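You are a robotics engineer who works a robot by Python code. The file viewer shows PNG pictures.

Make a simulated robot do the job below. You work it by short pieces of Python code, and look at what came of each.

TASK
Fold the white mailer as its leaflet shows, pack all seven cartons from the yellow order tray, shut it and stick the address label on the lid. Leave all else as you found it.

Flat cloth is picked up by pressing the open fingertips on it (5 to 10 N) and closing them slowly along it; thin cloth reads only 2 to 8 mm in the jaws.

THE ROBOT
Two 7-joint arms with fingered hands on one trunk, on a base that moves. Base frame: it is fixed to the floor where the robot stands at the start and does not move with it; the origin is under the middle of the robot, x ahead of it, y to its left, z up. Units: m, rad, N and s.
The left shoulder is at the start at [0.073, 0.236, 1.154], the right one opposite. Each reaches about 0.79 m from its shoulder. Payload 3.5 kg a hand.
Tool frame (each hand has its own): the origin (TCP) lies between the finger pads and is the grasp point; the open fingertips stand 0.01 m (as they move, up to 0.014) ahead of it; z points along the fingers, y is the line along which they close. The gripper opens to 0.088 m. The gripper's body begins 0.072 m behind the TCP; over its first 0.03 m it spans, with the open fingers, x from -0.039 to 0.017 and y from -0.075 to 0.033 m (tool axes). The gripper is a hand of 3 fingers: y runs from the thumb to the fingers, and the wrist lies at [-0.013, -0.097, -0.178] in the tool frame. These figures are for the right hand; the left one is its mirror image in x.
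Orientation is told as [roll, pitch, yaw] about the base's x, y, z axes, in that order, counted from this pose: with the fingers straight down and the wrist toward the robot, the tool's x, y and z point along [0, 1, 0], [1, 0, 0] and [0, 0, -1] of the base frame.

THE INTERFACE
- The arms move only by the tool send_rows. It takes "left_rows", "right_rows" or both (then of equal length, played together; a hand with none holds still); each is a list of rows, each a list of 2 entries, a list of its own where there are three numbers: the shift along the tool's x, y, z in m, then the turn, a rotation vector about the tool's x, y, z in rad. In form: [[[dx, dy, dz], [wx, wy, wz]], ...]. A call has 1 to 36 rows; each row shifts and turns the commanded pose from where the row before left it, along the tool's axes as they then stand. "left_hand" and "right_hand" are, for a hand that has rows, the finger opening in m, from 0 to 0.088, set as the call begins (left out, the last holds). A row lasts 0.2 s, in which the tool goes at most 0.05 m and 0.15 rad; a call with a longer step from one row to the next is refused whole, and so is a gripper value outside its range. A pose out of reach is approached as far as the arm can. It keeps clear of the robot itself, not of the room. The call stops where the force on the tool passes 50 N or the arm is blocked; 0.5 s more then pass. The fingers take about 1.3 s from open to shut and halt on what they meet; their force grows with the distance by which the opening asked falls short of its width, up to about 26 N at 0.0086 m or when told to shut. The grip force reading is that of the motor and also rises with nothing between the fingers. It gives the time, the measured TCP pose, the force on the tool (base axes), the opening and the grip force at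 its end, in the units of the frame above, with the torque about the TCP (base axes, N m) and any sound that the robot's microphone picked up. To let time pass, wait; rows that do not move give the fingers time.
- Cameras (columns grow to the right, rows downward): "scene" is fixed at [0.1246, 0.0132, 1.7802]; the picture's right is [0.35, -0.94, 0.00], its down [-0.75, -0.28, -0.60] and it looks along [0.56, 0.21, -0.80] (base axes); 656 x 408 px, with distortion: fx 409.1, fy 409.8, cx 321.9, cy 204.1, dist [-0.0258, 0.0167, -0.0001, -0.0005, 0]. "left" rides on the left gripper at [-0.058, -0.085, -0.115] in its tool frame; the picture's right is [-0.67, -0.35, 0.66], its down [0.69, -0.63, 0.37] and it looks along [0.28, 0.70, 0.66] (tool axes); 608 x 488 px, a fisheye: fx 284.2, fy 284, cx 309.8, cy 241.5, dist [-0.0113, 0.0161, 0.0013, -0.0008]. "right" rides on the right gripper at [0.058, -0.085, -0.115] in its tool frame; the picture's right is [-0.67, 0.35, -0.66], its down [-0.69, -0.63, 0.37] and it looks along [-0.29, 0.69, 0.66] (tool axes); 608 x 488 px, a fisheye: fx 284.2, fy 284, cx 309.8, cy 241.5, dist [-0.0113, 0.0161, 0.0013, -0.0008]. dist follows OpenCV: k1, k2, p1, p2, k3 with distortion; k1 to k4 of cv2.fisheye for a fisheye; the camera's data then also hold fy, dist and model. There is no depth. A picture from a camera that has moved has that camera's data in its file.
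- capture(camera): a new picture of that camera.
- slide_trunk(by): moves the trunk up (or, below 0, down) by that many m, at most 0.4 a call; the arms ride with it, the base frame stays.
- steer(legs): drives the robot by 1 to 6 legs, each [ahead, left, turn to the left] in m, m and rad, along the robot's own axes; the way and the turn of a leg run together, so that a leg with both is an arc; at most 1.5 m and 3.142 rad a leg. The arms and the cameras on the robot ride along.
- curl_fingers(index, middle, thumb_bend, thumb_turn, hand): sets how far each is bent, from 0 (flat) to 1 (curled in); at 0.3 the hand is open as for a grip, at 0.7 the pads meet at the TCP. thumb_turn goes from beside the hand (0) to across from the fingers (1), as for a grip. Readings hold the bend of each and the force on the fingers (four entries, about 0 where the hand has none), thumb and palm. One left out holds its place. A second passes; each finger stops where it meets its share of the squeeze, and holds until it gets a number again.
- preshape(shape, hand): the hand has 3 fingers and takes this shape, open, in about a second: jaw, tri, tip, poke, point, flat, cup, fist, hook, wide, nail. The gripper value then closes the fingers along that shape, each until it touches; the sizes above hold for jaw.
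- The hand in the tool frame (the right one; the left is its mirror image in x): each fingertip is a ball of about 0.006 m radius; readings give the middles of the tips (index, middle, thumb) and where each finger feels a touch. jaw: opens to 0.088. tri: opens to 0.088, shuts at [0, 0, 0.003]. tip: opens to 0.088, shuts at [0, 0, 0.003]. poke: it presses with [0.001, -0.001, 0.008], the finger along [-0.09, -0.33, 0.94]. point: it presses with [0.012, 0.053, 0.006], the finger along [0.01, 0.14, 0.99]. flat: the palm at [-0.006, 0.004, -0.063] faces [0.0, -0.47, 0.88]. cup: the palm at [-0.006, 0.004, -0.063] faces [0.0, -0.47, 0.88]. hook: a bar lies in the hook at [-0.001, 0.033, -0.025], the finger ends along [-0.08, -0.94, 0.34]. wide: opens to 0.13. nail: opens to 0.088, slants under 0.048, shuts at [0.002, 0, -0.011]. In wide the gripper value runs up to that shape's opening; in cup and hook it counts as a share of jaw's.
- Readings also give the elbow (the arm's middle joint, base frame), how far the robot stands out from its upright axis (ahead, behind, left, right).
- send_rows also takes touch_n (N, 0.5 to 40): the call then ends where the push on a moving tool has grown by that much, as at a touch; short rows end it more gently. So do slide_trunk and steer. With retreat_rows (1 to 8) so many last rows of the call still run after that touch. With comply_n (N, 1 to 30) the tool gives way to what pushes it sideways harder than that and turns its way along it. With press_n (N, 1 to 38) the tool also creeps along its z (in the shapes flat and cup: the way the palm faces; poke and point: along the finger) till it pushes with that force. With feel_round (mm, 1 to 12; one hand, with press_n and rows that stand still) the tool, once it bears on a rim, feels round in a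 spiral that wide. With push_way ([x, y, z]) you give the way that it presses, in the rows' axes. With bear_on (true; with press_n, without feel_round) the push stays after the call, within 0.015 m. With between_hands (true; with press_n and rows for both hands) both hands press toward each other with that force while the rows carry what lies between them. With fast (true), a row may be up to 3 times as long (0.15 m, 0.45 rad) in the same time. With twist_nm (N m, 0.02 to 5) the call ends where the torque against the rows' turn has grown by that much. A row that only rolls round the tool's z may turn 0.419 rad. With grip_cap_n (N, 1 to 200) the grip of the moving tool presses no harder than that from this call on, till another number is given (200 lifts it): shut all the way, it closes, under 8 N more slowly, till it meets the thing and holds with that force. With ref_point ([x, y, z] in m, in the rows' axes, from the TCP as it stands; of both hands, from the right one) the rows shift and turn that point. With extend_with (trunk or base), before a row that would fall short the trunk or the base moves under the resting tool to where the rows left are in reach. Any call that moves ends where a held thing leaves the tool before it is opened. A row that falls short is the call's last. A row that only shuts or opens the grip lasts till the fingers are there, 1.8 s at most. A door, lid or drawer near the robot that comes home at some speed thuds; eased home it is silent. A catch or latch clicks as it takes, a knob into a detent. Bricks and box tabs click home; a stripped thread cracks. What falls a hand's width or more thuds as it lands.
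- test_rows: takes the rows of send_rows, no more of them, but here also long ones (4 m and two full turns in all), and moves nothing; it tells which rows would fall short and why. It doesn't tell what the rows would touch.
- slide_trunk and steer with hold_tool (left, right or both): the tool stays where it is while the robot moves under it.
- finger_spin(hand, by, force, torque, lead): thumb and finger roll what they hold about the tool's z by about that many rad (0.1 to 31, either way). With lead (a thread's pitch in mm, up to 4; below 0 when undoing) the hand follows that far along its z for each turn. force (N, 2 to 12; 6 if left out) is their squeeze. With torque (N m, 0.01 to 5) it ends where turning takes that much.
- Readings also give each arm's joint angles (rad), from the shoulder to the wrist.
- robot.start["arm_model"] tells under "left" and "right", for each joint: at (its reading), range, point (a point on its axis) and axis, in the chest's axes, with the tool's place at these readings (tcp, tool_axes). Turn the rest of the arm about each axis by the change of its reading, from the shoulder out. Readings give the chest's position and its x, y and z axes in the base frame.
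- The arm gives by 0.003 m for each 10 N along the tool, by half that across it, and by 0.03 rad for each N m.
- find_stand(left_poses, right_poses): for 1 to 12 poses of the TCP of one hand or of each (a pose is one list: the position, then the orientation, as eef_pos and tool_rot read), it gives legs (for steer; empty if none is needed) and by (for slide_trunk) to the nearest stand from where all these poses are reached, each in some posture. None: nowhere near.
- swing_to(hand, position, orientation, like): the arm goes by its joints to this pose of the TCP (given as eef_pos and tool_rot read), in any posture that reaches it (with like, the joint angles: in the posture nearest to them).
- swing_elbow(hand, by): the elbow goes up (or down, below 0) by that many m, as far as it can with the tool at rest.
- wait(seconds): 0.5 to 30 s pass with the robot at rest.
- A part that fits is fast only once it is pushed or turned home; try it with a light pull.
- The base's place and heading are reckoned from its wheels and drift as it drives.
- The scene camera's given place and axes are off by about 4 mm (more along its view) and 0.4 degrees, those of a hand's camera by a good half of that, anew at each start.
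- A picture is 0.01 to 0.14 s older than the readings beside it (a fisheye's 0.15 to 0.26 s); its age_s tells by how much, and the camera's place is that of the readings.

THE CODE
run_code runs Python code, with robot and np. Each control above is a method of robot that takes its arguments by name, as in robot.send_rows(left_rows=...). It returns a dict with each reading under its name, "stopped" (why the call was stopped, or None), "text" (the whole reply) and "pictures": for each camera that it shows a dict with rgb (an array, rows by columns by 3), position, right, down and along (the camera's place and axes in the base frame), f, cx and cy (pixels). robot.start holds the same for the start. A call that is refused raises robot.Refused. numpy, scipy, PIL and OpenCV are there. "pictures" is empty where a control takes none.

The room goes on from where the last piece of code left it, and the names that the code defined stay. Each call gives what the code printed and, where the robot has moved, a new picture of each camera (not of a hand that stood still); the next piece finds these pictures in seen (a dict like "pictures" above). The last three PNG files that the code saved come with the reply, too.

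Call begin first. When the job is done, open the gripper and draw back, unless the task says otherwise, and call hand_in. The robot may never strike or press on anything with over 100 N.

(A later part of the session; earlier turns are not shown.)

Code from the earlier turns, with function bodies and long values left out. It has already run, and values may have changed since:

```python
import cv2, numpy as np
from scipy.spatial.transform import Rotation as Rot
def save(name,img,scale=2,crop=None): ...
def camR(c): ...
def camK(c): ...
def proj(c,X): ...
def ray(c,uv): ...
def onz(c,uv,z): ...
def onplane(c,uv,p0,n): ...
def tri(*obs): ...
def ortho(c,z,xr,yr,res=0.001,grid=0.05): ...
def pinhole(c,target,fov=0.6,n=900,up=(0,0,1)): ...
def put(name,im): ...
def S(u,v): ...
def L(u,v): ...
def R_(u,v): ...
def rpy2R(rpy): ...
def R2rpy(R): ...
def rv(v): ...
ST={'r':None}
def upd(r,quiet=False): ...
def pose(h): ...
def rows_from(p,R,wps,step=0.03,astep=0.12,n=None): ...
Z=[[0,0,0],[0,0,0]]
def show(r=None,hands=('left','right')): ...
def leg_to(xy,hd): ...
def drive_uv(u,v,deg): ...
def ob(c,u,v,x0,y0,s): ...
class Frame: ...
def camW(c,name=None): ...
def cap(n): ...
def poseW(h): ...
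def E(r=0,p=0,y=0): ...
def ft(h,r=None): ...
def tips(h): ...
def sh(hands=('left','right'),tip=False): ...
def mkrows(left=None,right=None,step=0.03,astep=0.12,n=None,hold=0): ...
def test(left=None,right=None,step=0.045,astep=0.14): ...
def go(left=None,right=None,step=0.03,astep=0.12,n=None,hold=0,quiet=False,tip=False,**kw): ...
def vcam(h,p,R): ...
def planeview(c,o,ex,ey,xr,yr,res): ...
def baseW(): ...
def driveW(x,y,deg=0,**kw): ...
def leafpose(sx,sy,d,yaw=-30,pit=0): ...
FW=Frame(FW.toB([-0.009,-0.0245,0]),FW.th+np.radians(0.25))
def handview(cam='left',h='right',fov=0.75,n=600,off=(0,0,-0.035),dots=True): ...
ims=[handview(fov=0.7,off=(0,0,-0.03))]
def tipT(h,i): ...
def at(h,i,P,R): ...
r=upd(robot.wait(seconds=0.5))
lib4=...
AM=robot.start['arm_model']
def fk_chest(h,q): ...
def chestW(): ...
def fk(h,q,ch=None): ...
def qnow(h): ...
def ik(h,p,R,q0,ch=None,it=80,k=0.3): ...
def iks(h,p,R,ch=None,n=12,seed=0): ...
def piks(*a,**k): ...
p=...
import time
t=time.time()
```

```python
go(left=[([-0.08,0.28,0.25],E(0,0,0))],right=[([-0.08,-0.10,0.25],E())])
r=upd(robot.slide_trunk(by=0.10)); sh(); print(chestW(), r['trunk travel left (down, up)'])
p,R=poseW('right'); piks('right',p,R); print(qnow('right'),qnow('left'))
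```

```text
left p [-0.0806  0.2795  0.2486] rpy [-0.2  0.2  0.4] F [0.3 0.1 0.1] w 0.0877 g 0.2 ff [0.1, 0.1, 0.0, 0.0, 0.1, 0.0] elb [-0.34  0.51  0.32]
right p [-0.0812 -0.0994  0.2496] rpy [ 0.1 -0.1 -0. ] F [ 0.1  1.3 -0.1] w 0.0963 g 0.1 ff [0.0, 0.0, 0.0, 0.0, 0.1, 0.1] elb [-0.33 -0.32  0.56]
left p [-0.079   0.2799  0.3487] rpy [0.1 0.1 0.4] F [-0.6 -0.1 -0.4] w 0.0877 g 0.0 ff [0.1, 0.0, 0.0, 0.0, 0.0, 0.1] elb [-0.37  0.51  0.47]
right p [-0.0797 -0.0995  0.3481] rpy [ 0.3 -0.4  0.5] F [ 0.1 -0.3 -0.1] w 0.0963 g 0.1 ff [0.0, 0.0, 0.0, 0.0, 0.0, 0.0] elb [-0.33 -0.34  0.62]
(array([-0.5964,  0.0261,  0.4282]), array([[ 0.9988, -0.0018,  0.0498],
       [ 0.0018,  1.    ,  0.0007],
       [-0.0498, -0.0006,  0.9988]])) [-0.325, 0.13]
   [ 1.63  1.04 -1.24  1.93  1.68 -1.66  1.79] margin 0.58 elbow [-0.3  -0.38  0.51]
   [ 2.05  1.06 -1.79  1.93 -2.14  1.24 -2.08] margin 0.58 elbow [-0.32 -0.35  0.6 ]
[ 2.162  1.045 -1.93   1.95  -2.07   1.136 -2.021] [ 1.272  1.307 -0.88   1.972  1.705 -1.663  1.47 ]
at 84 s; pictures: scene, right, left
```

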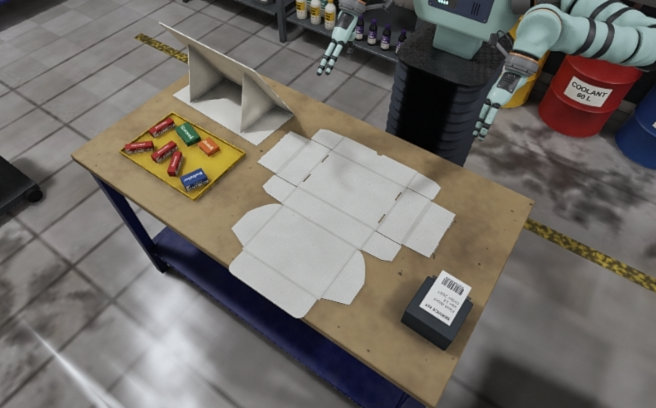

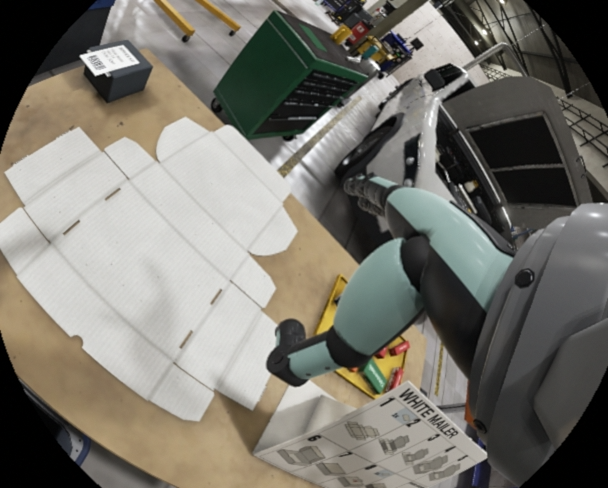

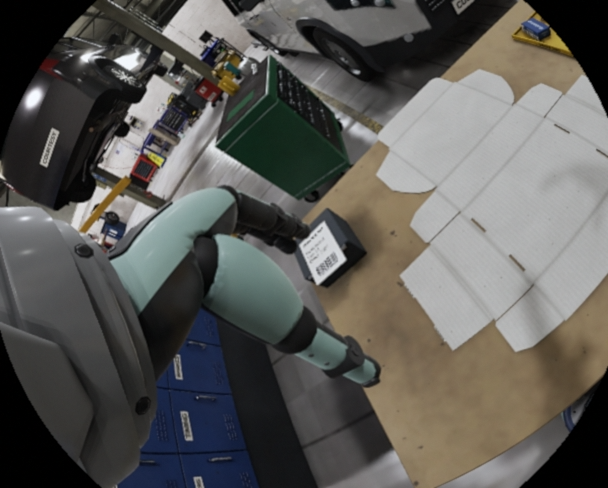

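```python
def swing(h,p,R,like=None):
    kw={} if like is None else dict(like=[float(x) for x in like])
    r=upd(robot.swing_to(hand=h,position=FW.toB(p).tolist(),orientation=R2rpy(FW.R@R).tolist(),**kw)); sh([h]); print(qnow(h)); return r
def jpath(h,q1):
    q0=qnow(h)
    for s in np.linspace(0,1,7):
        p,R,P=fk(h,q0+(np.array(q1)-q0)*s); print('  ',p.round(2),'elb',P[3].round(2))
q1,e,m=ik('right',[-0.08,-0.10,0.38],E(),[1.63,1.04,-1.24,1.93,1.68,-1.66,1.79]); print(q1,e,m)
jpath('right',q1)
try: swing('right',[-0.08,-0.10,0.38],E(),q1)
except robot.Refused as ex: print(ex)
```

```text
[ 1.7898  1.0669 -1.3545  1.8958  1.7824 -1.6135  1.7585] 2.5340849605450093e-16 0.6174206437233527
   [-0.08 -0.1   0.35] elb [-0.33 -0.34  0.62]
   [-0.13  0.02  0.38] elb [-0.32 -0.35  0.61]
   [-0.11  0.08  0.48] elb [-0.32 -0.35  0.6 ]
   [-0.05  0.05  0.54] elb [-0.31 -0.36  0.59]
   [ 0.   -0.02  0.51] elb [-0.31 -0.36  0.57]
   [-0.01 -0.07  0.44] elb [-0.31 -0.37  0.56]
   [-0.08 -0.1   0.38] elb [-0.3  -0.37  0.55]
right p [-0.0806 -0.1004  0.3802] rpy [-0.2  0.1 -0.1] F [0.5 0.1 0.5] w 0.0963 g 0.2 ff [0.1, 0.1, 0.0, 0.1, 0.1, 0.0] elb [-0.31 -0.37  0.55]
[ 1.815  1.08  -1.375  1.913  1.794 -1.607  1.766]
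at 88 s; pictures: scene, right
```

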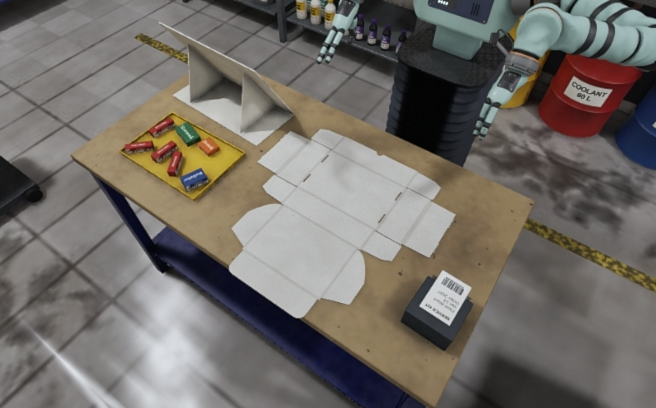

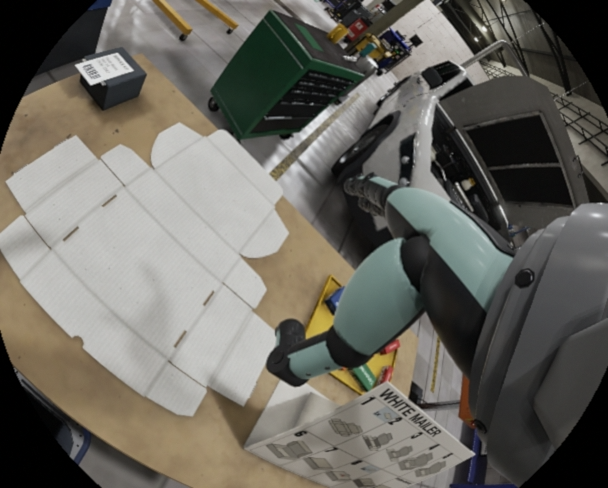

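```python
tl=[([0.02,0.07,0.12],E(0,0,-60)),([0.02,0.07,0.025],E(0,0,-60))]
tr=[at('right',2,[-0.155,-0.04,0.12],E()),at('right',2,[-0.155,-0.04,0.02],E())]
test(left=tl,right=tr)
go(left=tl,right=tr,hold=2,tip=True); print(qnow('left'),qnow('right'))
r=go(right=[at('right',2,[-0.155,-0.04,0.003],E())],step=0.001,touch_n=1.5,tip=True)
r=upd(robot.wait(seconds=0.5)); sh(['right'],True)
r=go(left=[([0.02,0.07,0.003],E(0,0,-60))],step=0.001,touch_n=3,tip=True)
r=upd(robot.wait(seconds=0.5)); sh(tip=True)
```

```text
every row is in reach
left p [0.0209 0.0684 0.024 ] rpy [ -0.1   0.1 -60.3] F [ 0.6  0.2 -0.3] w 0.0877 g 0.0 ff [0.0, 0.1, 0.1, 0.0, 0.1, 0.1] elb [-0.27  0.25  0.3 ]
   tips [[0.0416, 0.023, 0.0215], [0.0531, 0.0292, 0.0208], [-0.0037, 0.1127, 0.023]]
right p [-0.1244 -0.0371  0.01  ] rpy [ 0.1 -0.1  0. ] F [ 0.1 -0.3  0.5] w 0.0963 g 0.0 ff [0.0, 0.0, 0.0, 0.1, 0.0, 0.1] elb [-0.27 -0.3   0.33]
   tips [[-0.0431, -0.0269, 0.031], [-0.0365, -0.0457, 0.0258], [-0.1537, -0.0375, 0.0207]]
[ 1.091  0.201 -0.833  0.517  1.684 -0.965 -0.618] [ 1.164  0.574 -1.676  1.686  0.801 -1.367  2.183]
STOPPED: stopped in row 13 (right hand): the force on the tool changed by as much as was asked; the commanded pose now lies on the row's line, as far along as the tool got
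right p [-0.1263 -0.0398 -0.0006] rpy [ 0.1 -0.1  0. ] F [0.5 0.4 0.5] w 0.0963 g 0.2 ff [0.1, 0.0, 0.0, 0.0, 0.6, 0.1] elb [-0.27 -0.3   0.32]
   tips [[-0.045, -0.0296, 0.0204], [-0.0384, -0.0484, 0.0152], [-0.1555, -0.0401, 0.0102]]
   > right_touch: [-, -, [-0.0029, -0.026, -0.0042]]
right p [-0.1264 -0.0397 -0.0007] rpy [ 0.1 -0.1  0. ] F [0.  0.4 0.6] w 0.0963 g 0.4 ff [0.1, 0.1, 0.1, 0.0, 0.9, 0.1] elb [-0.27 -0.3   0.32]
   tips [[-0.0451, -0.0295, 0.0203], [-0.0385, -0.0483, 0.0151], [-0.1556, -0.0401, 0.0101]]
   > right_touch: [-, -, [-0.0027, -0.0261, -0.0041]]
STOPPED: stopped in row 15 (left hand): the force on the tool changed by as much as was asked; the commanded pose now lies on the row's line, as far along as the tool got
left p [0.0216 0.0701 0.0132] rpy [ -0.1   0.1 -60.3] F [0.2 0.  1.2] w 0.0876 g 0.0 ff [0.1, 1.6, 0.0, 0.1, 0.1, 0.0] elb [-0.27  0.23  0.3 ]
   tips [[0.0423, 0.0247, 0.0108], [0.0538, 0.0309, 0.01], [-0.003, 0.1145, 0.0121]]
   > left_touch: [-, [0.008, 0.0518, 0.0096], -]
   > right_touch: [-, -, [-0.0025, -0.0261, -0.0045]]
left p [0.0216 0.0701 0.0132] rpy [ -0.1   0.1 -60.3] F [-0.7 -0.2  1.4] w 0.0876 g 0.2 ff [0.0, 1.6, 0.0, 0.0, 0.0, 0.0] elb [-0.27  0.23  0.3 ]
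   tips [[0.0423, 0.0247, 0.0108], [0.0538, 0.0309, 0.01], [-0.003, 0.1145, 0.0121]]
right p [-0.1266 -0.0397 -0.0006] rpy [ 0.1 -0.1  0. ] F [-0.8  0.7  0.5] w 0.0964 g 0.1 ff [0.0, 0.0, 0.0, 0.0, 1.0, 0.1] elb [-0.27 -0.3   0.32]
   tips [[-0.0453, -0.0295, 0.0204], [-0.0387, -0.0483, 0.0152], [-0.1558, -0.04, 0.0102]]
   > left_touch: [-, [0.0079, 0.0524, 0.0094], -]
   > right_touch: [-, -, [-0.003, -0.0265, -0.0036]]
at 99 s; pictures: scene, right, left
```

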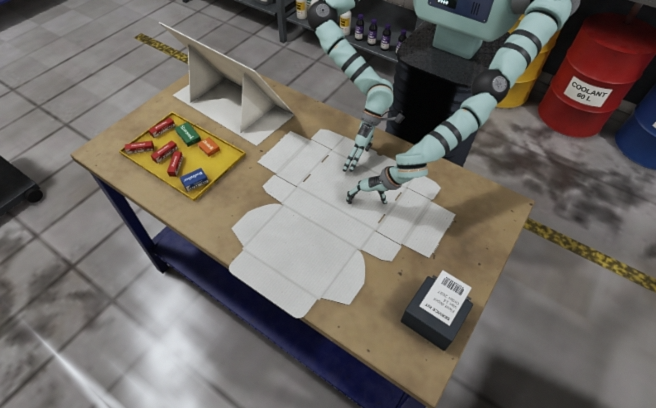

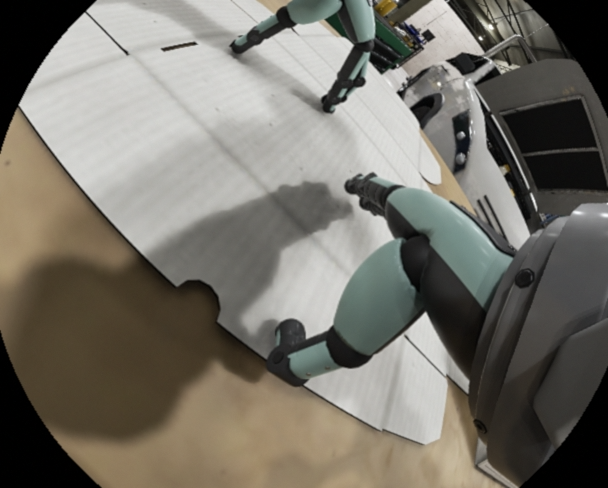

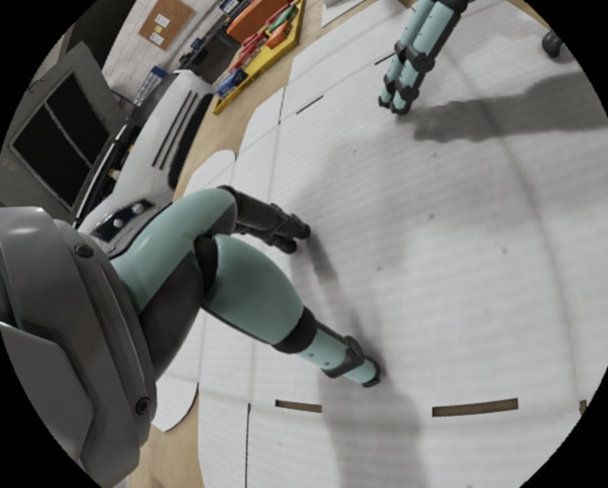

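```python
r=go(left=[([0.0216,0.0701,0.009],E(0,1,-60))],step=0.001,hold=2,tip=True)
go(right=[at('right',2,[-0.157,-0.04,0.022],E()),at('right',2,[-0.186,-0.04,0.022],E()),at('right',2,[-0.186,-0.04,0.013],E())],step=0.01,hold=2,quiet=True)
r=go(right=[at('right',2,[-0.186,-0.04,0.003],E())],step=0.001,touch_n=1.5,tip=True)
def log(h,i):
    r=ST['r']; print('tip',tips(h)[i].round(4),'F',ft(h).round(1),'mean',np.round(np.array(r.get(h+'_mean force',[0,0,0]))@FW.R,1),'ff',r[h+'_finger forces'][:5],'touch',r.get(h+'_touch'),r[h+'_bend'])
z0=tips('right')[2][2]
for x in (-0.182,-0.178,-0.175,-0.172):
    go(right=[(np.array([x,-0.04,z0-0.0005])-E()@np.array([-0.0004,-0.0293,-0.0107]),E())],step=0.001,hold=3,quiet=True); log('right',2)
sh(['left'],True)
```

```text
left p [0.0219 0.0698 0.0124] rpy [  0.7   0.1 -59.9] F [-3.2  1.8 11.6] w 0.0877 g 0.1 ff [0.1, 11.5, 0.0, 0.0, 0.1, 0.0] elb [-0.28  0.22  0.31]
   tips [[0.0429, 0.0245, 0.0099], [0.0534, 0.0313, 0.0094], [-0.003, 0.114, 0.0114]]
   > left_touch: [-, [0.0062, 0.0523, 0.0096], -]
STOPPED: stopped in row 10 (right hand): the force on the tool changed by as much as was asked; the commanded pose now lies on the row's line, as far along as the tool got
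right p [-0.1567 -0.0398 -0.004 ] rpy [ 0.1 -0.2  0. ] F [ 0.6 -1.   0. ] w 0.0964 g 0.0 ff [0.1, 0.0, 0.1, 0.0, 0.5, 0.1] elb [-0.28 -0.3   0.31]
   tips [[-0.0755, -0.0296, 0.0172], [-0.0688, -0.0484, 0.012], [-0.1859, -0.0401, 0.0067]]
   > left_touch: [-, [0.0068, 0.0537, 0.0099], -]
   > right_touch: [-, -, [-0.0032, -0.0262, -0.0043]]
tip [-0.181  -0.0395  0.0068] F [0.  0.7 1.7] mean [-0.5  0.2  1.2] ff [0.1, 0.0, 0.0, 0.0, 1.2] touch [None, None, [-0.0042, -0.0267, -0.0046]] [0.0, 0.0, 0.38, 1.0]
tip [-0.1793 -0.0407  0.0068] F [-1.3  0.1  3.3] mean [-1.7  0.4  3.8] ff [0.0, 0.1, 0.0, 0.0, 3.7] touch [None, None, [-0.0032, -0.0257, -0.0038]] [0.0, 0.0, 0.38, 1.0]
tip [-0.1761 -0.0388  0.0082] F [-1.8 -0.7  3.4] mean [-1.6  0.1  4.3] ff [0.0, 0.0, 0.0, 0.0, 3.6] touch [None, None, [-0.0026, -0.0257, -0.0043]] [0.0, 0.0, 0.38, 1.0]
tip [-0.1726 -0.0378  0.007 ] F [-6.1 -0.3  8. ] mean [-5.2 -0.3  7.3] ff [0.0, 0.0, 0.1, 0.0, 8.9] touch [None, None, [-0.0009, -0.0271, -0.0055]] [0.0, 0.0, 0.38, 1.0]
left p [0.0237 0.0687 0.0125] rpy [  0.6  -0.2 -59.9] F [ 1.6 -0.2  1.5] w 0.0874 g 0.1 ff [0.1, 1.9, 0.1, 0.1, 0.0, 0.0] elb [-0.27  0.21  0.31]
   tips [[0.0447, 0.0234, 0.0102], [0.0572, 0.0305, 0.0093], [-0.0012, 0.1129, 0.0113]]
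   > left_touch: [-, [0.0055, 0.0521, 0.0091], -]
   > right_touch: [-, -, [-0.0009, -0.0271, -0.0055]]
at 113 s; pictures: scene, right
```

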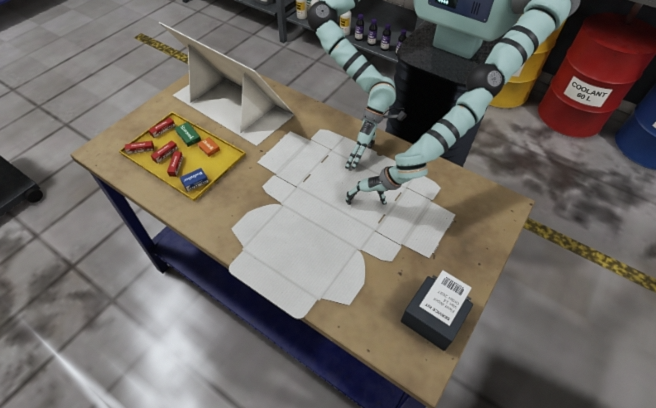

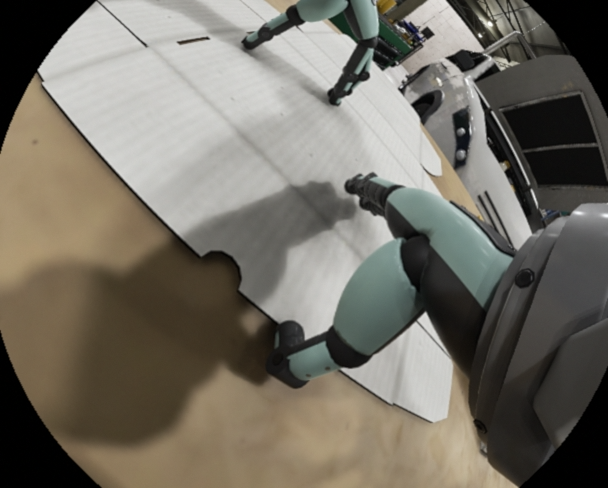

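```python
import re,json
def ttips(h,rows):
    t=robot.test_rows(**{h+'_rows':rows})['text']
    m=re.search(h+r' fingertips at the last pose.*?: (\[\[.*?\]\])',t); return FW.toW(np.array(json.loads(m.group(1))))
for h in ('left','right'):
    a=ttips(h,[Z]); print(h,(a-tips(h)).round(4))
    b=ttips(h,[[[0,0,-1.0],[0,0,0]]]); print((a-b).mean(0),poseW(h)[1][:,2])
print(robot.test_rows(right_rows=[[[0,0,-1.0],[0,0,0]]]))
save('a.png',seen['right']['rgb'],6,(190,230,370,410))
```

```text
left [[-0.0009  0.0012 -0.0012]
 [-0.0004  0.0005 -0.0013]
 [-0.0008  0.0003 -0.0013]]
[ 0.0083  0.0052 -1.    ] [ 0.0102  0.0024 -0.9999]
right [[ 0.0004 -0.0005 -0.0013]
 [ 0.0018 -0.0003 -0.001 ]
 [ 0.0003 -0.0008 -0.002 ]]
[ 0.0024  0.0027 -1.    ] [-0.002  0.003 -1.   ]
{'stopped': None, 'text': 'right hand would fall short: row 1 (row 1: the arm is stretched; short by 0.229 m and 0.0 rad; no clear posture reaches the last pose from here; with extend_with the robot looks for a place from which the rows are in reach)\nright fingertips at the last pose, as now bent (base frame): [[0.964, 0.226, 1.835], [0.961, 0.246, 1.83], [1.074, 0.208, 1.825]]', 'right hand would fall short': 'row 1 (row 1: the arm is stretched; short by 0.229 m and 0.0 rad; no clear posture reaches the last pose from here; with extend_with the robot looks for a place from which the rows are in reach)', 'right fingertips at the last pose, as now bent (base frame)': [[0.964, 0.226, 1.835], [0.961, 0.246, 1.83], [1.074, 0.208, 1.825]], 'pictures': {}}
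at 113 s; pictures: scene, a.png
```

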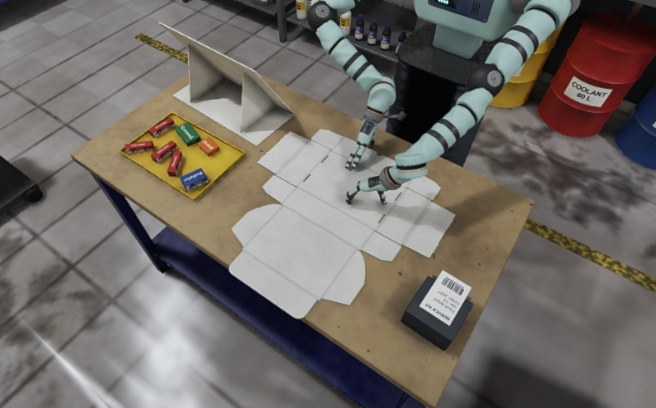

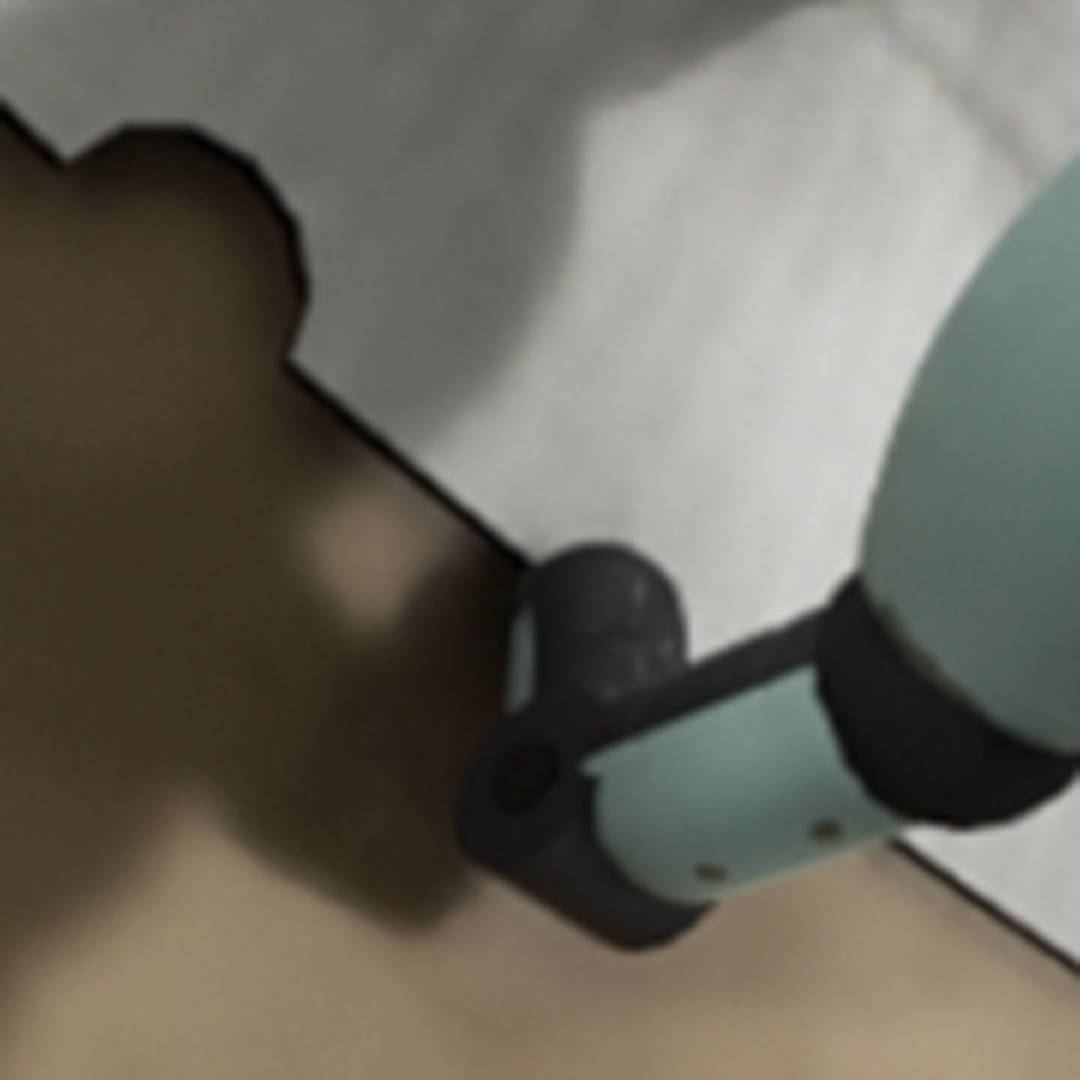

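```python
lib5=r'''
def ttips(h,rows):
    t=robot.test_rows(**{h+'_rows':rows})
    return FW.toW(np.array(t[h+' fingertips at the last pose, as now bent (base frame)']))
def cmdW(h):
    a=ttips(h,[Z]); bz=ttips(h,[[[0,0,-1.5],[0,0,0]]]); by=ttips(h,[[[0,-1.5,0],[0,0,0]]])
    z=(a-bz).mean(0); y=(a-by).mean(0); z/=np.linalg.norm(z); y/=np.linalg.norm(y)
    u,s,vt=np.linalg.svd(np.array([np.cross(y,z),y,z]).T); R=u@vt
    return (a-np.array(ST['r'][h+'_fingertips'])@R.T).mean(0),R
def mkrows(left=None,right=None,step=0.03,astep=0.12,n=None,hold=0):
    out={}
    W={h:w for h,w in (('left',left),('right',right)) if w is not None}
    cur={h:cmdW(h) for h in W}
    m=max(len(w) for w in W.values())
    for h in W: out[h+'_rows']=[]
    for i in range(m):
        tg={}
        for h,w in W.items():
            t=w[min(i,len(w)-1)]
            tg[h]=(cur[h][0] if t[0] is None else np.array(t[0],float), cur[h][1] if t[1] is None else t[1])
        k=n or max(len(rows_from(*cur[h],[tg[h]],step,astep)) for h in W)
        for h in W:
            out[h+'_rows']+=rows_from(*cur[h],[tg[h]],n=k); cur[h]=tg[h]
    for h in W: out[h+'_rows']+=[Z]*hold
    return out
def rel(h,d,R=None):
    p,Rc=cmdW(h); return (p+np.array(d),Rc if R is None else R)
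def bear(h,n=8,rows=6,**kw):
    r=upd(robot.send_rows(**{h+'_rows':[Z]*rows},press_n=n,bear_on=True,**kw)); sh([h],True); return r
'''
open('lib5.py','w').write(lib5); exec(lib5)
t=time.time(); print(cmdW('left'),cmdW('right'),time.time()-t)
go(right=[(np.array([-0.180,-0.04,0.0075])-E()@tipT('right',2),E())],step=0.002,hold=2,quiet=True); log('right',2)
bear('left',10)
for x,z in ((-0.177,0.0062),(-0.175,0.0062),(-0.173,0.0062),(-0.172,0.0066),(-0.172,0.008),(-0.172,0.011),(-0.171,0.016)):
    go(right=[at('right',2,[x,-0.04,z],E())],step=0.0007,hold=3,quiet=True); log('right',2); print('      left',ft('left').round(1),ST['r']['left_finger forces'])
```

```text
(array([0.023 , 0.0694, 0.0113]), array([[ 0.866 ,  0.5   ,  0.008 ],
       [ 0.4999, -0.8661,  0.0054],
       [ 0.0097, -0.0007, -1.    ]])) (array([-0.1421, -0.0391, -0.0061]), array([[ 0.0057,  1.    ,  0.0021],
       [ 1.    , -0.0057,  0.0028],
       [ 0.0028,  0.0021, -1.    ]])) 4.6589906215667725
tip [-0.1798 -0.0403  0.0075] F [ 1.  -0.   1.4] mean [ 0.6 -0.1  1.1] ff [0.0, 0.1, 0.0, 0.0, 0.9] touch [None, None, [-0.0035, -0.0243, -0.004]] [0.0, 0.0, 0.38, 1.0]
left p [0.0251 0.0683 0.0105] rpy [  0.7  -0.8 -59.9] F [-1.2  2.2  9.7] w 0.0877 g 0.0 ff [0.1, 8.8, 0.1, 0.1, 0.1, 0.0] elb [-0.27  0.22  0.31]
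   tips [[0.0462, 0.0231, 0.0087], [0.0597, 0.0294, 0.0081], [0.0002, 0.1125, 0.0087]]
   > left_touch: [-, [0.0062, 0.0534, 0.0093], -]
   > left hand out of reach, approached as far as the arm can: row 3 (row 3: the arm is stretched; short by 0.0 m and 0.0 rad)
   > right_touch: [-, -, [-0.0029, -0.0258, -0.0044]]
tip [-0.1804 -0.0405  0.0074] F [-0.8 -0.7  3.6] mean [-1.  -0.4  3.5] ff [0.0, 0.1, 0.0, 0.0, 3.3] touch [None, None, [-0.0032, -0.0263, -0.004]] [0.0, 0.0, 0.38, 1.0]
      left [1.6 2.6 9.2] [0.1, 9.8, 0.1, 0.0, 0.0, 0.0]
tip [-0.1771 -0.0398  0.0082] F [-1.7 -0.6  6.1] mean [-2.3 -0.7  5.4] ff [0.0, 0.1, 0.0, 0.0, 5.8] touch [None, None, [-0.0029, -0.0264, -0.0042]] [0.0, 0.0, 0.38, 1.0]
      left [1.3 1.6 9.2] [0.1, 9.1, 0.0, 0.0, 0.0, 0.0]
tip [-0.1747 -0.0393  0.0069] F [-1.5  0.6  6.3] mean [-2.7 -0.1  5.9] ff [0.0, 0.1, 0.0, 0.0, 6.0] touch [None, None, [-0.0027, -0.0263, -0.0042]] [0.0, 0.0, 0.38, 1.0]
      left [2.  1.8 8.4] [0.0, 8.6, 0.0, 0.0, 0.0, 0.0]
tip [-0.1726 -0.0409  0.0077] F [-2.9  0.3  1.6] mean [-2.2  0.7  1.2] ff [0.0, 0.1, 0.1, 0.0, 2.8] touch [None, None, [-0.0007, -0.0261, -0.0059]] [0.0, 0.0, 0.38, 1.0]
      left [2.7 0.9 7. ] [0.1, 7.5, 0.1, 0.0, 0.3, 0.0]
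tip [-0.1721 -0.0407  0.008 ] F [-2.5  1.2  1.4] mean [-2.2 -0.   1. ] ff [0.1, 0.1, 0.0, 0.0, 2.7] touch [None, None, [0.0003, -0.0268, -0.0058]] [0.0, 0.0, 0.38, 1.0]
      left [1.5 1.5 9. ] [0.1, 8.9, 0.0, 0.0, 0.0, 0.1]
tip [-0.1728 -0.0411  0.0117] F [-0.   0.6  0.7] mean [-0.1 -0.2 -0. ] ff [0.0, 0.1, 0.0, 0.1, 0.0] touch None [0.0, 0.0, 0.38, 1.0]
      left [1.7 2.2 8.5] [0.0, 8.2, 0.1, 0.0, 0.3, 0.0]
tip [-0.1705 -0.0398  0.0155] F [ 0.5 -0.3 -0.5] mean [-0.3 -0.   0.1] ff [0.0, 0.0, 0.0, 0.1, 0.0] touch None [0.0, 0.0, 0.38, 1.0]
      left [-0.1  1.6  8.3] [0.1, 8.4, 0.1, 0.0, 0.3, 0.0]
at 128 s; pictures: scene, right
```

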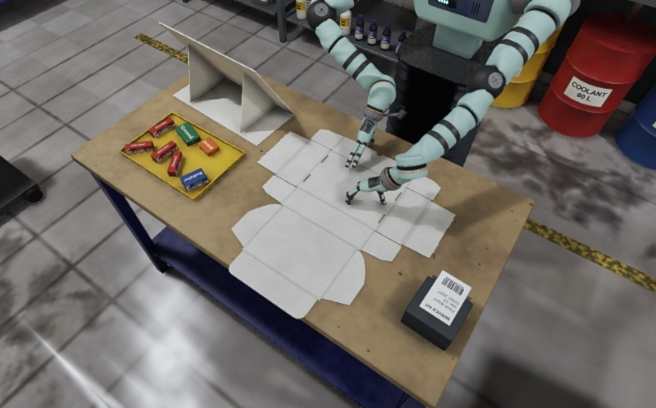

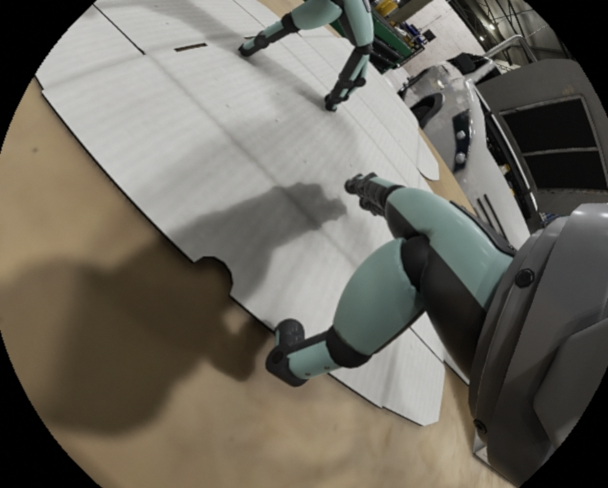

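```python
go(right=[([-0.24,-0.06,0.05],E(0,8,0))],quiet=True)
r=upd(robot.preshape(shape='point',hand='right')); r=upd(robot.wait(seconds=2)); print(r['right_fingertips'])
Rr=E(0,8,0)
go(right=[at('right',0,[-0.186,-0.04,0.016],Rr)],hold=2,tip=True); print(qnow('right'))
r=go(right=[at('right',0,[-0.186,-0.04,0.002],Rr)],step=0.001,touch_n=1.5,tip=True)
log('right',0); print(tipT('right',0))
```

```text
[[0.0118, 0.0523, 0.0], [-0.0083, -0.0059, -0.0482], [0.0151, 0.0253, -0.0232]]
right p [-0.2392 -0.0519  0.0222] rpy [-0.2  7.8  0.2] F [-0.3  0.9 -0.2] w 0.0806 g 0.2 ff [0.0, 0.0, 0.0, 0.0, 0.0, 0.1] elb [-0.29 -0.33  0.32]
   tips [[-0.1875, -0.0398, 0.015], [-0.2384, -0.06, 0.0708], [-0.2111, -0.0366, 0.0417]]
   > left_touch: [-, [0.0067, 0.0519, 0.0098], -]
[ 1.1    0.674 -1.688  2.056  0.93  -1.635  2.37 ]
STOPPED: stopped in row 14 (right hand): the force on the tool changed by as much as was asked; the commanded pose now lies on the row's line, as far along as the tool got
right p [-0.2399 -0.052   0.0128] rpy [-0.1  7.8  0.3] F [-0.9 -0.2  0.8] w 0.0 g 0.0 ff [0.5, 0.1, 0.1, 0.2, 0.1, 0.1] elb [-0.29 -0.33  0.32]
   tips [[-0.1876, -0.0398, 0.0062], [-0.2391, -0.0602, 0.0614], [-0.2118, -0.0367, 0.0323]]
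   > left_touch: [-, [0.0073, 0.0532, 0.0096], -]
   > right_touch: [[0.0117, 0.0538, 0.0054], -, -]
tip [-0.1876 -0.0398  0.0062] F [-0.9 -0.2  0.8] mean [0. 0. 0.] ff [0.5, 0.1, 0.1, 0.2, 0.1] touch [[0.0117, 0.0538, 0.0054], None, None] [0.29, 1.0, 0.98, 0.87]
[ 0.012   0.0528 -0.0006]
at 137 s; pictures: scene, right
```

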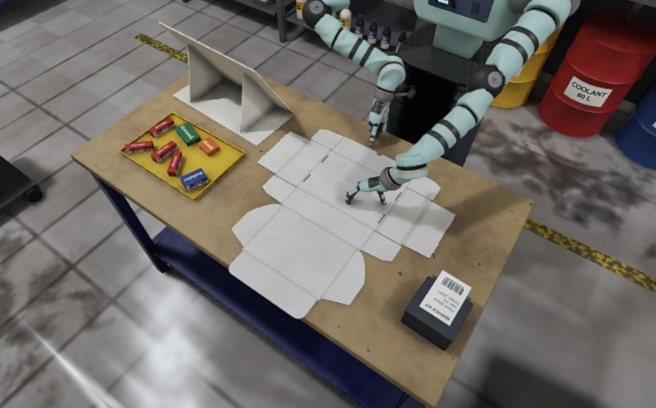

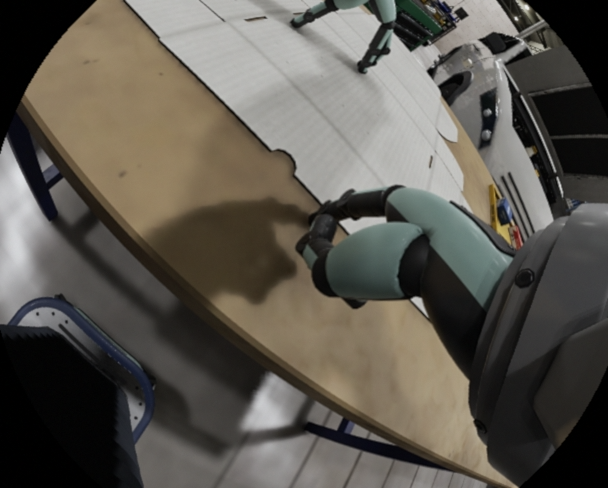

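```python
def log(h,i):
    r=ST['r']; t=r.get(h+'_touch'); p,R=poseW(h)
    tt=None if (t is None or t[i] is None) else (1000*(R@(np.array(t[i])-tipT(h,i)))).round(1)
    print('tip',tips(h)[i].round(4),'F',np.round(np.array(r.get(h+'_mean force',r[h+'_ft_force']))@FW.R,1),'ff',r[h+'_finger forces'][:5],'touch-centre mm',tt,r[h+'_bend'])
def rowsW(h,ds,R=None,hold=3,**kw):
    R=poseW(h)[1] if R is None else R
    return upd(robot.send_rows(**{h+'_rows':[[(R.T@np.array(d,float)).tolist(),[0,0,0]] for d in ds]+[Z]*hold},**kw))
go(right=[at('right',0,[-0.180,-0.04,0.0060],Rr)],step=0.002,hold=3,quiet=True); log('right',0)
for i in range(5):
    rowsW('right',[[0.0005,0,0]]*3); log('right',0)
```

```text
tip [-0.1814 -0.0404  0.0046] F [-0.2  0.2  0.3] ff [0.2, 0.0, 0.1, 0.0, 0.0] touch-centre mm None [0.29, 1.0, 0.98, 0.87]
tip [-0.1798 -0.0406  0.0057] F [-0.3  0.   0.3] ff [0.0, 0.1, 0.0, 0.0, 0.0] touch-centre mm None [0.29, 1.0, 0.98, 0.87]
tip [-0.1795 -0.0387  0.0058] F [-0.  -0.2 -0.2] ff [0.0, 0.1, 0.1, 0.0, 0.0] touch-centre mm None [0.29, 1.0, 0.98, 0.87]
tip [-0.1775 -0.04    0.0055] F [-0.1 -0.   0. ] ff [0.0, 0.0, 0.0, 0.0, 0.1] touch-centre mm None [0.29, 1.0, 0.98, 0.87]
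tip [-0.1763 -0.0392  0.0062] F [-0.4 -0.2  0.1] ff [0.1, 0.0, 0.1, 0.0, 0.0] touch-centre mm None [0.29, 1.0, 0.98, 0.87]
tip [-0.1754 -0.0383  0.0049] F [-1.   0.1  0.3] ff [1.0, 0.1, 0.1, 0.1, 0.1] touch-centre mm [ 4.8 -3.  -3.2] [0.3, 1.0, 0.98, 0.87]
at 145 s; pictures: scene, right
```

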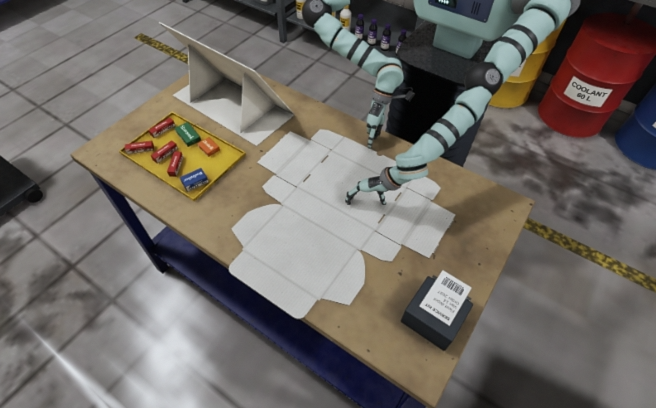

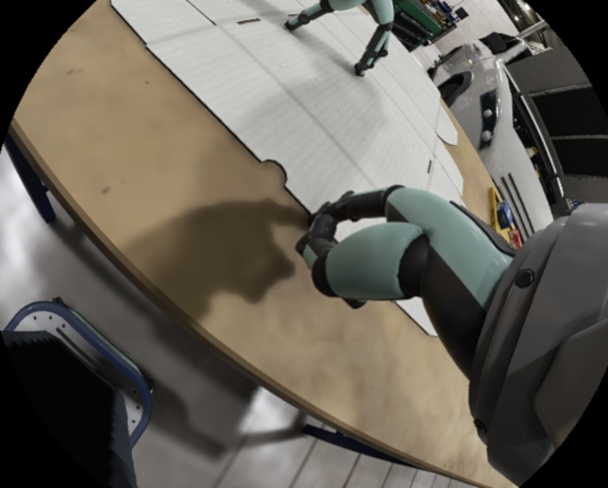

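```python
rowsW('right',[[0,0,-0.0003]]*2); log('right',0)
rowsW('right',[[0.0005,0,0]]*3); log('right',0)
rowsW('right',[[0.0005,0,0]]*2); log('right',0)
rowsW('right',[[0.0001,0,0.0007]]*3); log('right',0)
rowsW('right',[[0.0001,0,0.001]]*4); log('right',0)
rowsW('right',[[0.0003,0,0.002]]*4); log('right',0)
sh(['left'],True)
```

```text
tip [-0.1753 -0.0399  0.0054] F [-1.8  0.4  0.2] ff [2.1, 0.0, 0.0, 0.1, 0.1] touch-centre mm [ 5.2 -1.2 -4. ] [0.3, 1.0, 0.98, 0.87]
tip [-0.1748 -0.0394  0.006 ] F [-3.9  0.3  1. ] ff [3.5, 0.1, 0.1, 0.0, 0.0] touch-centre mm [ 5.  -2.5 -4. ] [0.3, 1.0, 0.98, 0.87]
tip [-0.1714 -0.0409  0.0071] F [-3.4 -0.5 -0.2] ff [3.4, 0.0, 0.0, 0.0, 0.0] touch-centre mm [ 4.6 -3.1 -3.5] [0.31, 1.0, 0.98, 0.87]
tip [-0.1729 -0.0404  0.007 ] F [-5.3 -1.4 -0.2] ff [5.4, 0.1, 0.0, 0.0, 0.0] touch-centre mm [ 5.  -3.  -5.3] [0.29, 1.0, 0.98, 0.87]
tip [-0.1697 -0.0414  0.0122] F [-0.   0.4  0.3] ff [0.0, 0.1, 0.0, 0.0, 0.0] touch-centre mm None [0.29, 1.0, 0.98, 0.87]
tip [-0.1695 -0.0407  0.0197] F [-0.2 -0.2 -0.1] ff [0.0, 0.0, 0.0, 0.0, 0.1] touch-centre mm None [0.29, 1.0, 0.98, 0.87]
left p [0.0257 0.0677 0.0119] rpy [  0.7  -1.1 -60. ] F [ 0.1 -0.2 11.7] w 0.0878 g 0.1 ff [0.0, 11.3, 0.0, 0.0, 0.2, 0.1] elb [-0.27  0.21  0.31]
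   tips [[0.0467, 0.0224, 0.0104], [0.059, 0.0287, 0.0097], [0.0009, 0.1119, 0.0098]]
   > left_touch: [-, [0.0072, 0.0524, 0.0102], -]
at 153 s; pictures: scene, right
```

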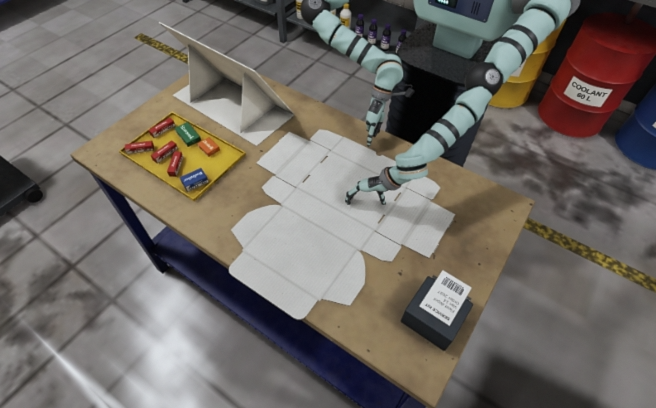

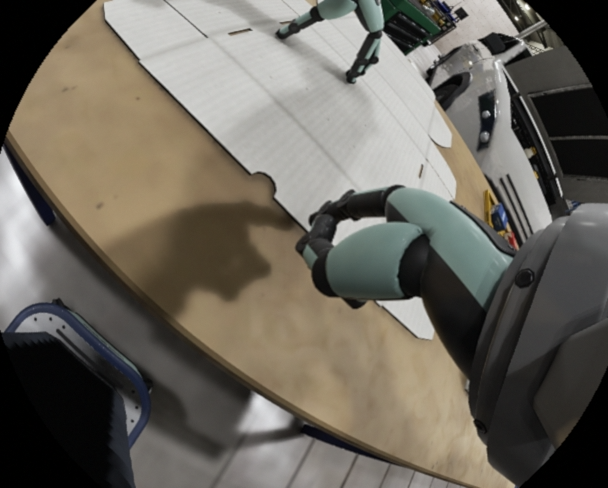

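```python
go(left=[rel('left',[-0.02,0.02,0.06])],right=[rel('right',[0,0,0.05])],quiet=True)
r=upd(robot.preshape(shape='point',hand='left')); r=upd(robot.wait(seconds=2)); print(r['left_fingertips'])
RL=E(0,-12,-20); RR=E(0,-12,20)
tl=[at('left',0,[0.03,0.10,0.06],RL),at('left',0,[0.03,0.10,0.016],RL)]
tr=[at('right',0,[0.03,-0.10,0.06],RR),at('right',0,[0.03,-0.10,0.016],RR)]
test(left=tl,right=tr)
go(left=tl,right=tr,hold=2,tip=True); print(qnow('left'),qnow('right'))
go(left=[at('left',0,[0.03,0.10,0.0065],RL)],right=[at('right',0,[0.03,-0.10,0.0065],RR)],step=0.001,hold=3,quiet=True)
log('left',0); log('right',0)
```

```text
[[-0.0107, 0.0532, -0.0005], [0.008, -0.006, -0.0477], [-0.0153, 0.0253, -0.023]]
every row is in reach
left p [-0.0169  0.128   0.007 ] rpy [  0.  -11.7 -20.1] F [ 0.3 -0.   0.3] w 0.0 g 0.0 ff [0.1, 0.0, 0.1, 0.1, 0.0, 0.1] elb [-0.35  0.37  0.23]
   tips [[0.0282, 0.1001, 0.0183], [-0.0288, 0.1409, 0.0525], [-0.0033, 0.1067, 0.0347]]
right p [-0.0139 -0.1289  0.005 ] rpy [  0.2 -12.   20. ] F [-1.1  0.3  1.1] w 0.0 g 0.1 ff [0.1, 0.0, 0.1, 0.0, 0.0, 0.1] elb [-0.3  -0.35  0.33]
   tips [[0.0306, -0.1005, 0.0164], [-0.0258, -0.1422, 0.0509], [-0.0003, -0.108, 0.033]]
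[ 0.712  0.511 -0.935  1.328  0.503 -0.778  0.951] [ 1.063  0.757 -1.592  1.361  0.307 -0.534  1.634]
tip [0.0303 0.0973 0.0075] F [-0.5  0.2  2. ] ff [2.2, 0.0, 0.1, 0.1, 0.0] touch-centre mm [-0.  -0.  -3.4] [0.29, 1.0, 0.99, 0.87]
tip [ 0.0295 -0.0986  0.0062] F [ 0.4 -0.1  2. ] ff [2.4, 0.1, 0.0, 0.1, 0.1] touch-centre mm [ 0.5 -0.2 -3.8] [0.28, 1.0, 0.98, 0.87]
at 165 s; pictures: scene, right, left
```

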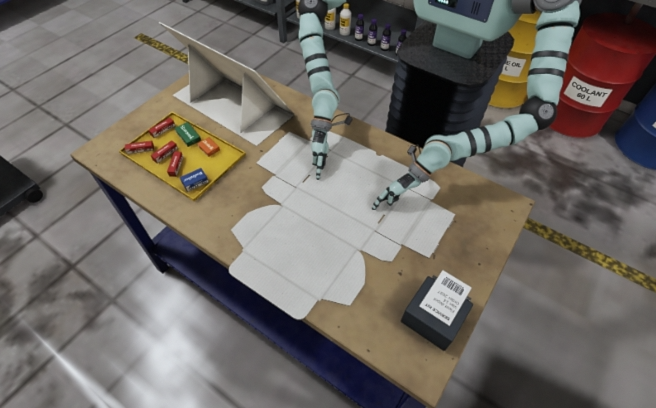

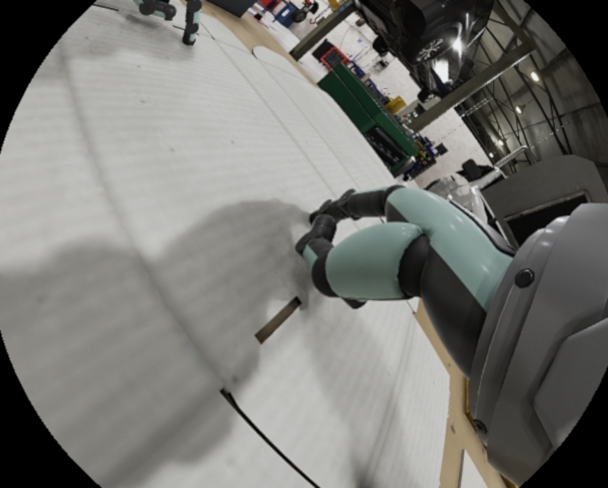

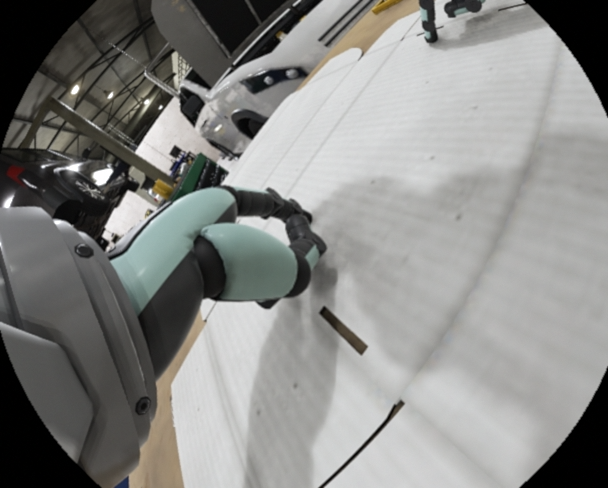

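```python
def both(d,dz=0,**kw):
    return go(left=[rel('left',d)],right=[rel('right',d)],**kw)
both([0,0,-0.0015],step=0.001,hold=2,quiet=True); log('left',0); log('right',0)
both([-0.08,0.06,0],step=0.006,hold=2,quiet=True); log('left',0); log('right',0)
lib6=r'''
T_=0.002
DIM=dict(hx=0.092,hy=0.139,H=0.079,lid=0.182,tuck=0.074,side=0.078,sp=0.007,inn=0.077)
def hinge(p,a,ang):
    R=rv(np.array(a,float)*np.radians(ang)); p=np.array(p,float); M=np.eye(4); M[:3,:3]=R; M[:3,3]=p-R@p; return M
BOX=dict(x=0,y=0,yaw=0,z=0,pitch=0,roll=0,f=0,b=0,lid=0,tuck=0,dl=0,dr=0,efl=0,efr=0,ebl=0,ebr=0,sl=0,sr=0,pl=0,pr=0,il=0,ir=0)
def panels(B=None,**kw):
    B=dict(B or BOX); B.update(kw); d=DIM; hx,hy,H=d['hx'],d['hy'],d['H']; t=T_/2
    M0=np.eye(4); M0[:3,:3]=Rot.from_euler('xyz',[B['roll'],B['pitch'],B['yaw']],degrees=True).as_matrix(); M0[:3,3]=[B['x'],B['y'],B['z']]
    out={}
    def add(n,M,poly):
        P=np.array([[x,y,t,1] for x,y in poly]); out[n]=((M@P.T).T[:,:3],M)
    add('floor',M0,[(-hx,-hy),(hx,-hy),(hx,hy),(-hx,hy)])
    Mf=M0@hinge([-hx,0,t],[0,1,0],B['f']); Mb=M0@hinge([hx,0,t],[0,-1,0],B['b'])
    w=0.135
    add('f',Mf,[(-hx,-w),(-hx-H,-w),(-hx-H,-0.011),(-hx-H+0.011,0),(-hx-H,0.011),(-hx-H,w),(-hx,w)]); add('b',Mb,[(hx,-w),(hx+H,-w),(hx+H,w),(hx,w)])
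    Ml=Mb@hinge([hx+H,0,t],[0,-1,0],B['lid']); x1=hx+H; x2=x1+d['lid']
    add('lid',Ml,[(x1,-0.128),(x2,-0.128),(x2,0.128),(x1,0.128)])
    Mt=Ml@hinge([x2,0,t],[0,-1,0],B['tuck']); x3=x2+d['tuck']
    add('tuck',Mt,[(x2,-0.123),(x3-0.02,-0.123),(x3-0.006,-0.117),(x3,-0.103),(x3,0.103),(x3-0.006,0.117),(x3-0.02,0.123),(x2,0.123)])
    for s,c in ((1,'l'),(-1,'r')):
        for sx,Mw,k in ((-1,Mf,'ef'),(1,Mb,'eb')):
            add(k+c,Mw@hinge([0,s*w,t],[s,0,0],B[k+c]),[(sx*a,s*b) for a,b in ((0.094,w),(0.094,0.223),(0.153,0.223),(0.165,0.199),(0.168,w))])
        add('d'+c,Ml@hinge([0,s*0.128,t],[s,0,0],B['d'+c]),[(a,s*b) for a,b in ((0.173,0.128),(0.18,0.147),(0.2,0.168),(0.25,0.198),(0.322,0.198),(0.345,0.128))])
        Ms=M0@hinge([0,s*hy,t],[s,0,0],B['s'+c]); y1=hy+d['side']; y2=y1+d['sp']; y3=y2+d['inn']
        add('s'+c,Ms,[(-hx,s*hy),(-hx,s*y1),(hx,s*y1),(hx,s*hy)])
        Mp=Ms@hinge([0,s*y1,t],[s,0,0],B['p'+c]); add('p'+c,Mp,[(-0.09,s*y1),(-0.09,s*y2),(0.09,s*y2),(0.09,s*y1)])
        Mi=Mp@hinge([0,s*y2,t],[s,0,0],B['i'+c]); add('i'+c,Mi,[(-0.09,s*y2),(-0.087,s*y3),(0.087,s*y3),(0.09,s*y2)])
        for sx in (-1,1): add('slot%s%d'%(c,sx),M0,[(sx*0.0305,s*0.1305),(sx*0.0675,s*0.1305),(sx*0.0675,s*0.1345),(sx*0.0305,s*0.1345)])
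    return out
def draw(c,B=None,scale=1,col=(255,0,0),only=None,im=None,**kw):
    if im is None: im=cv2.resize(c['rgb'],None,fx=scale,fy=scale,interpolation=cv2.INTER_CUBIC)
    for n,(P,M) in panels(B,**kw).items():
        if only and n not in only: continue
        for i in range(len(P)):
            a,b=P[i],P[(i+1)%len(P)]; k=max(2,int(np.linalg.norm(a-b)/0.006)+1)
            X=a+(b-a)*np.linspace(0,1,k)[:,None]
            ok=((X-c['position'])@c['along'])>0.01
            for u in ((proj(c,X[ok])+.5)*scale-.5):
                if abs(u).max()<1e4: cv2.circle(im,(int(round(u[0])),int(round(u[1]))),1,col,-1)
    return im
def view(name,cam='scene',target=None,fov=0.5,n=1000,model=True,**kw):
    c=cap(cam) if isinstance(cam,str) else cam
    if target is None: target=[BOX['x']+0.04,BOX['y'],0.06]
    v=pinhole(c,target,fov,n)
    im=draw(v,**kw) if model else v['rgb']
    if name: put(name,im)
    VIEWS[name]=v
    return im
VIEWS={}
'''
open('lib6.py','w').write(lib6); exec(lib6)
BOX.update(x=-0.08,y=0.06)
view('a.png',fov=0.65,target=[0.0,0.05,0]);
```

```text
tip [0.0296 0.0981 0.0066] F [-0.   0.4  4.2] ff [4.3, 0.1, 0.1, 0.1, 0.0] touch-centre mm [-0.4  0.7 -3.1] [0.28, 1.0, 0.99, 0.87]
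tip [ 0.0299 -0.1002  0.0074] F [0.9 0.2 3.1] ff [4.0, 0.1, 0.0, 0.0, 0.0] touch-centre mm [-0.2  1.  -4.2] [0.28, 1.0, 0.98, 0.87]
tip [-0.0509  0.1591  0.0067] F [ 0.9 -0.8  2.9] ff [2.5, 0.0, 0.1, 0.1, 0.1] touch-centre mm [ 0.4  0.3 -4. ] [0.28, 1.0, 0.99, 0.87]
tip [-0.05   -0.0411  0.0069] F [ 0.7 -1.3  4. ] ff [4.2, 0.1, 0.0, 0.0, 0.0] touch-centre mm [ 0.3 -0.4 -3.6] [0.29, 1.0, 0.98, 0.87]
at 170 s; pictures: scene, right, left, a.png
```

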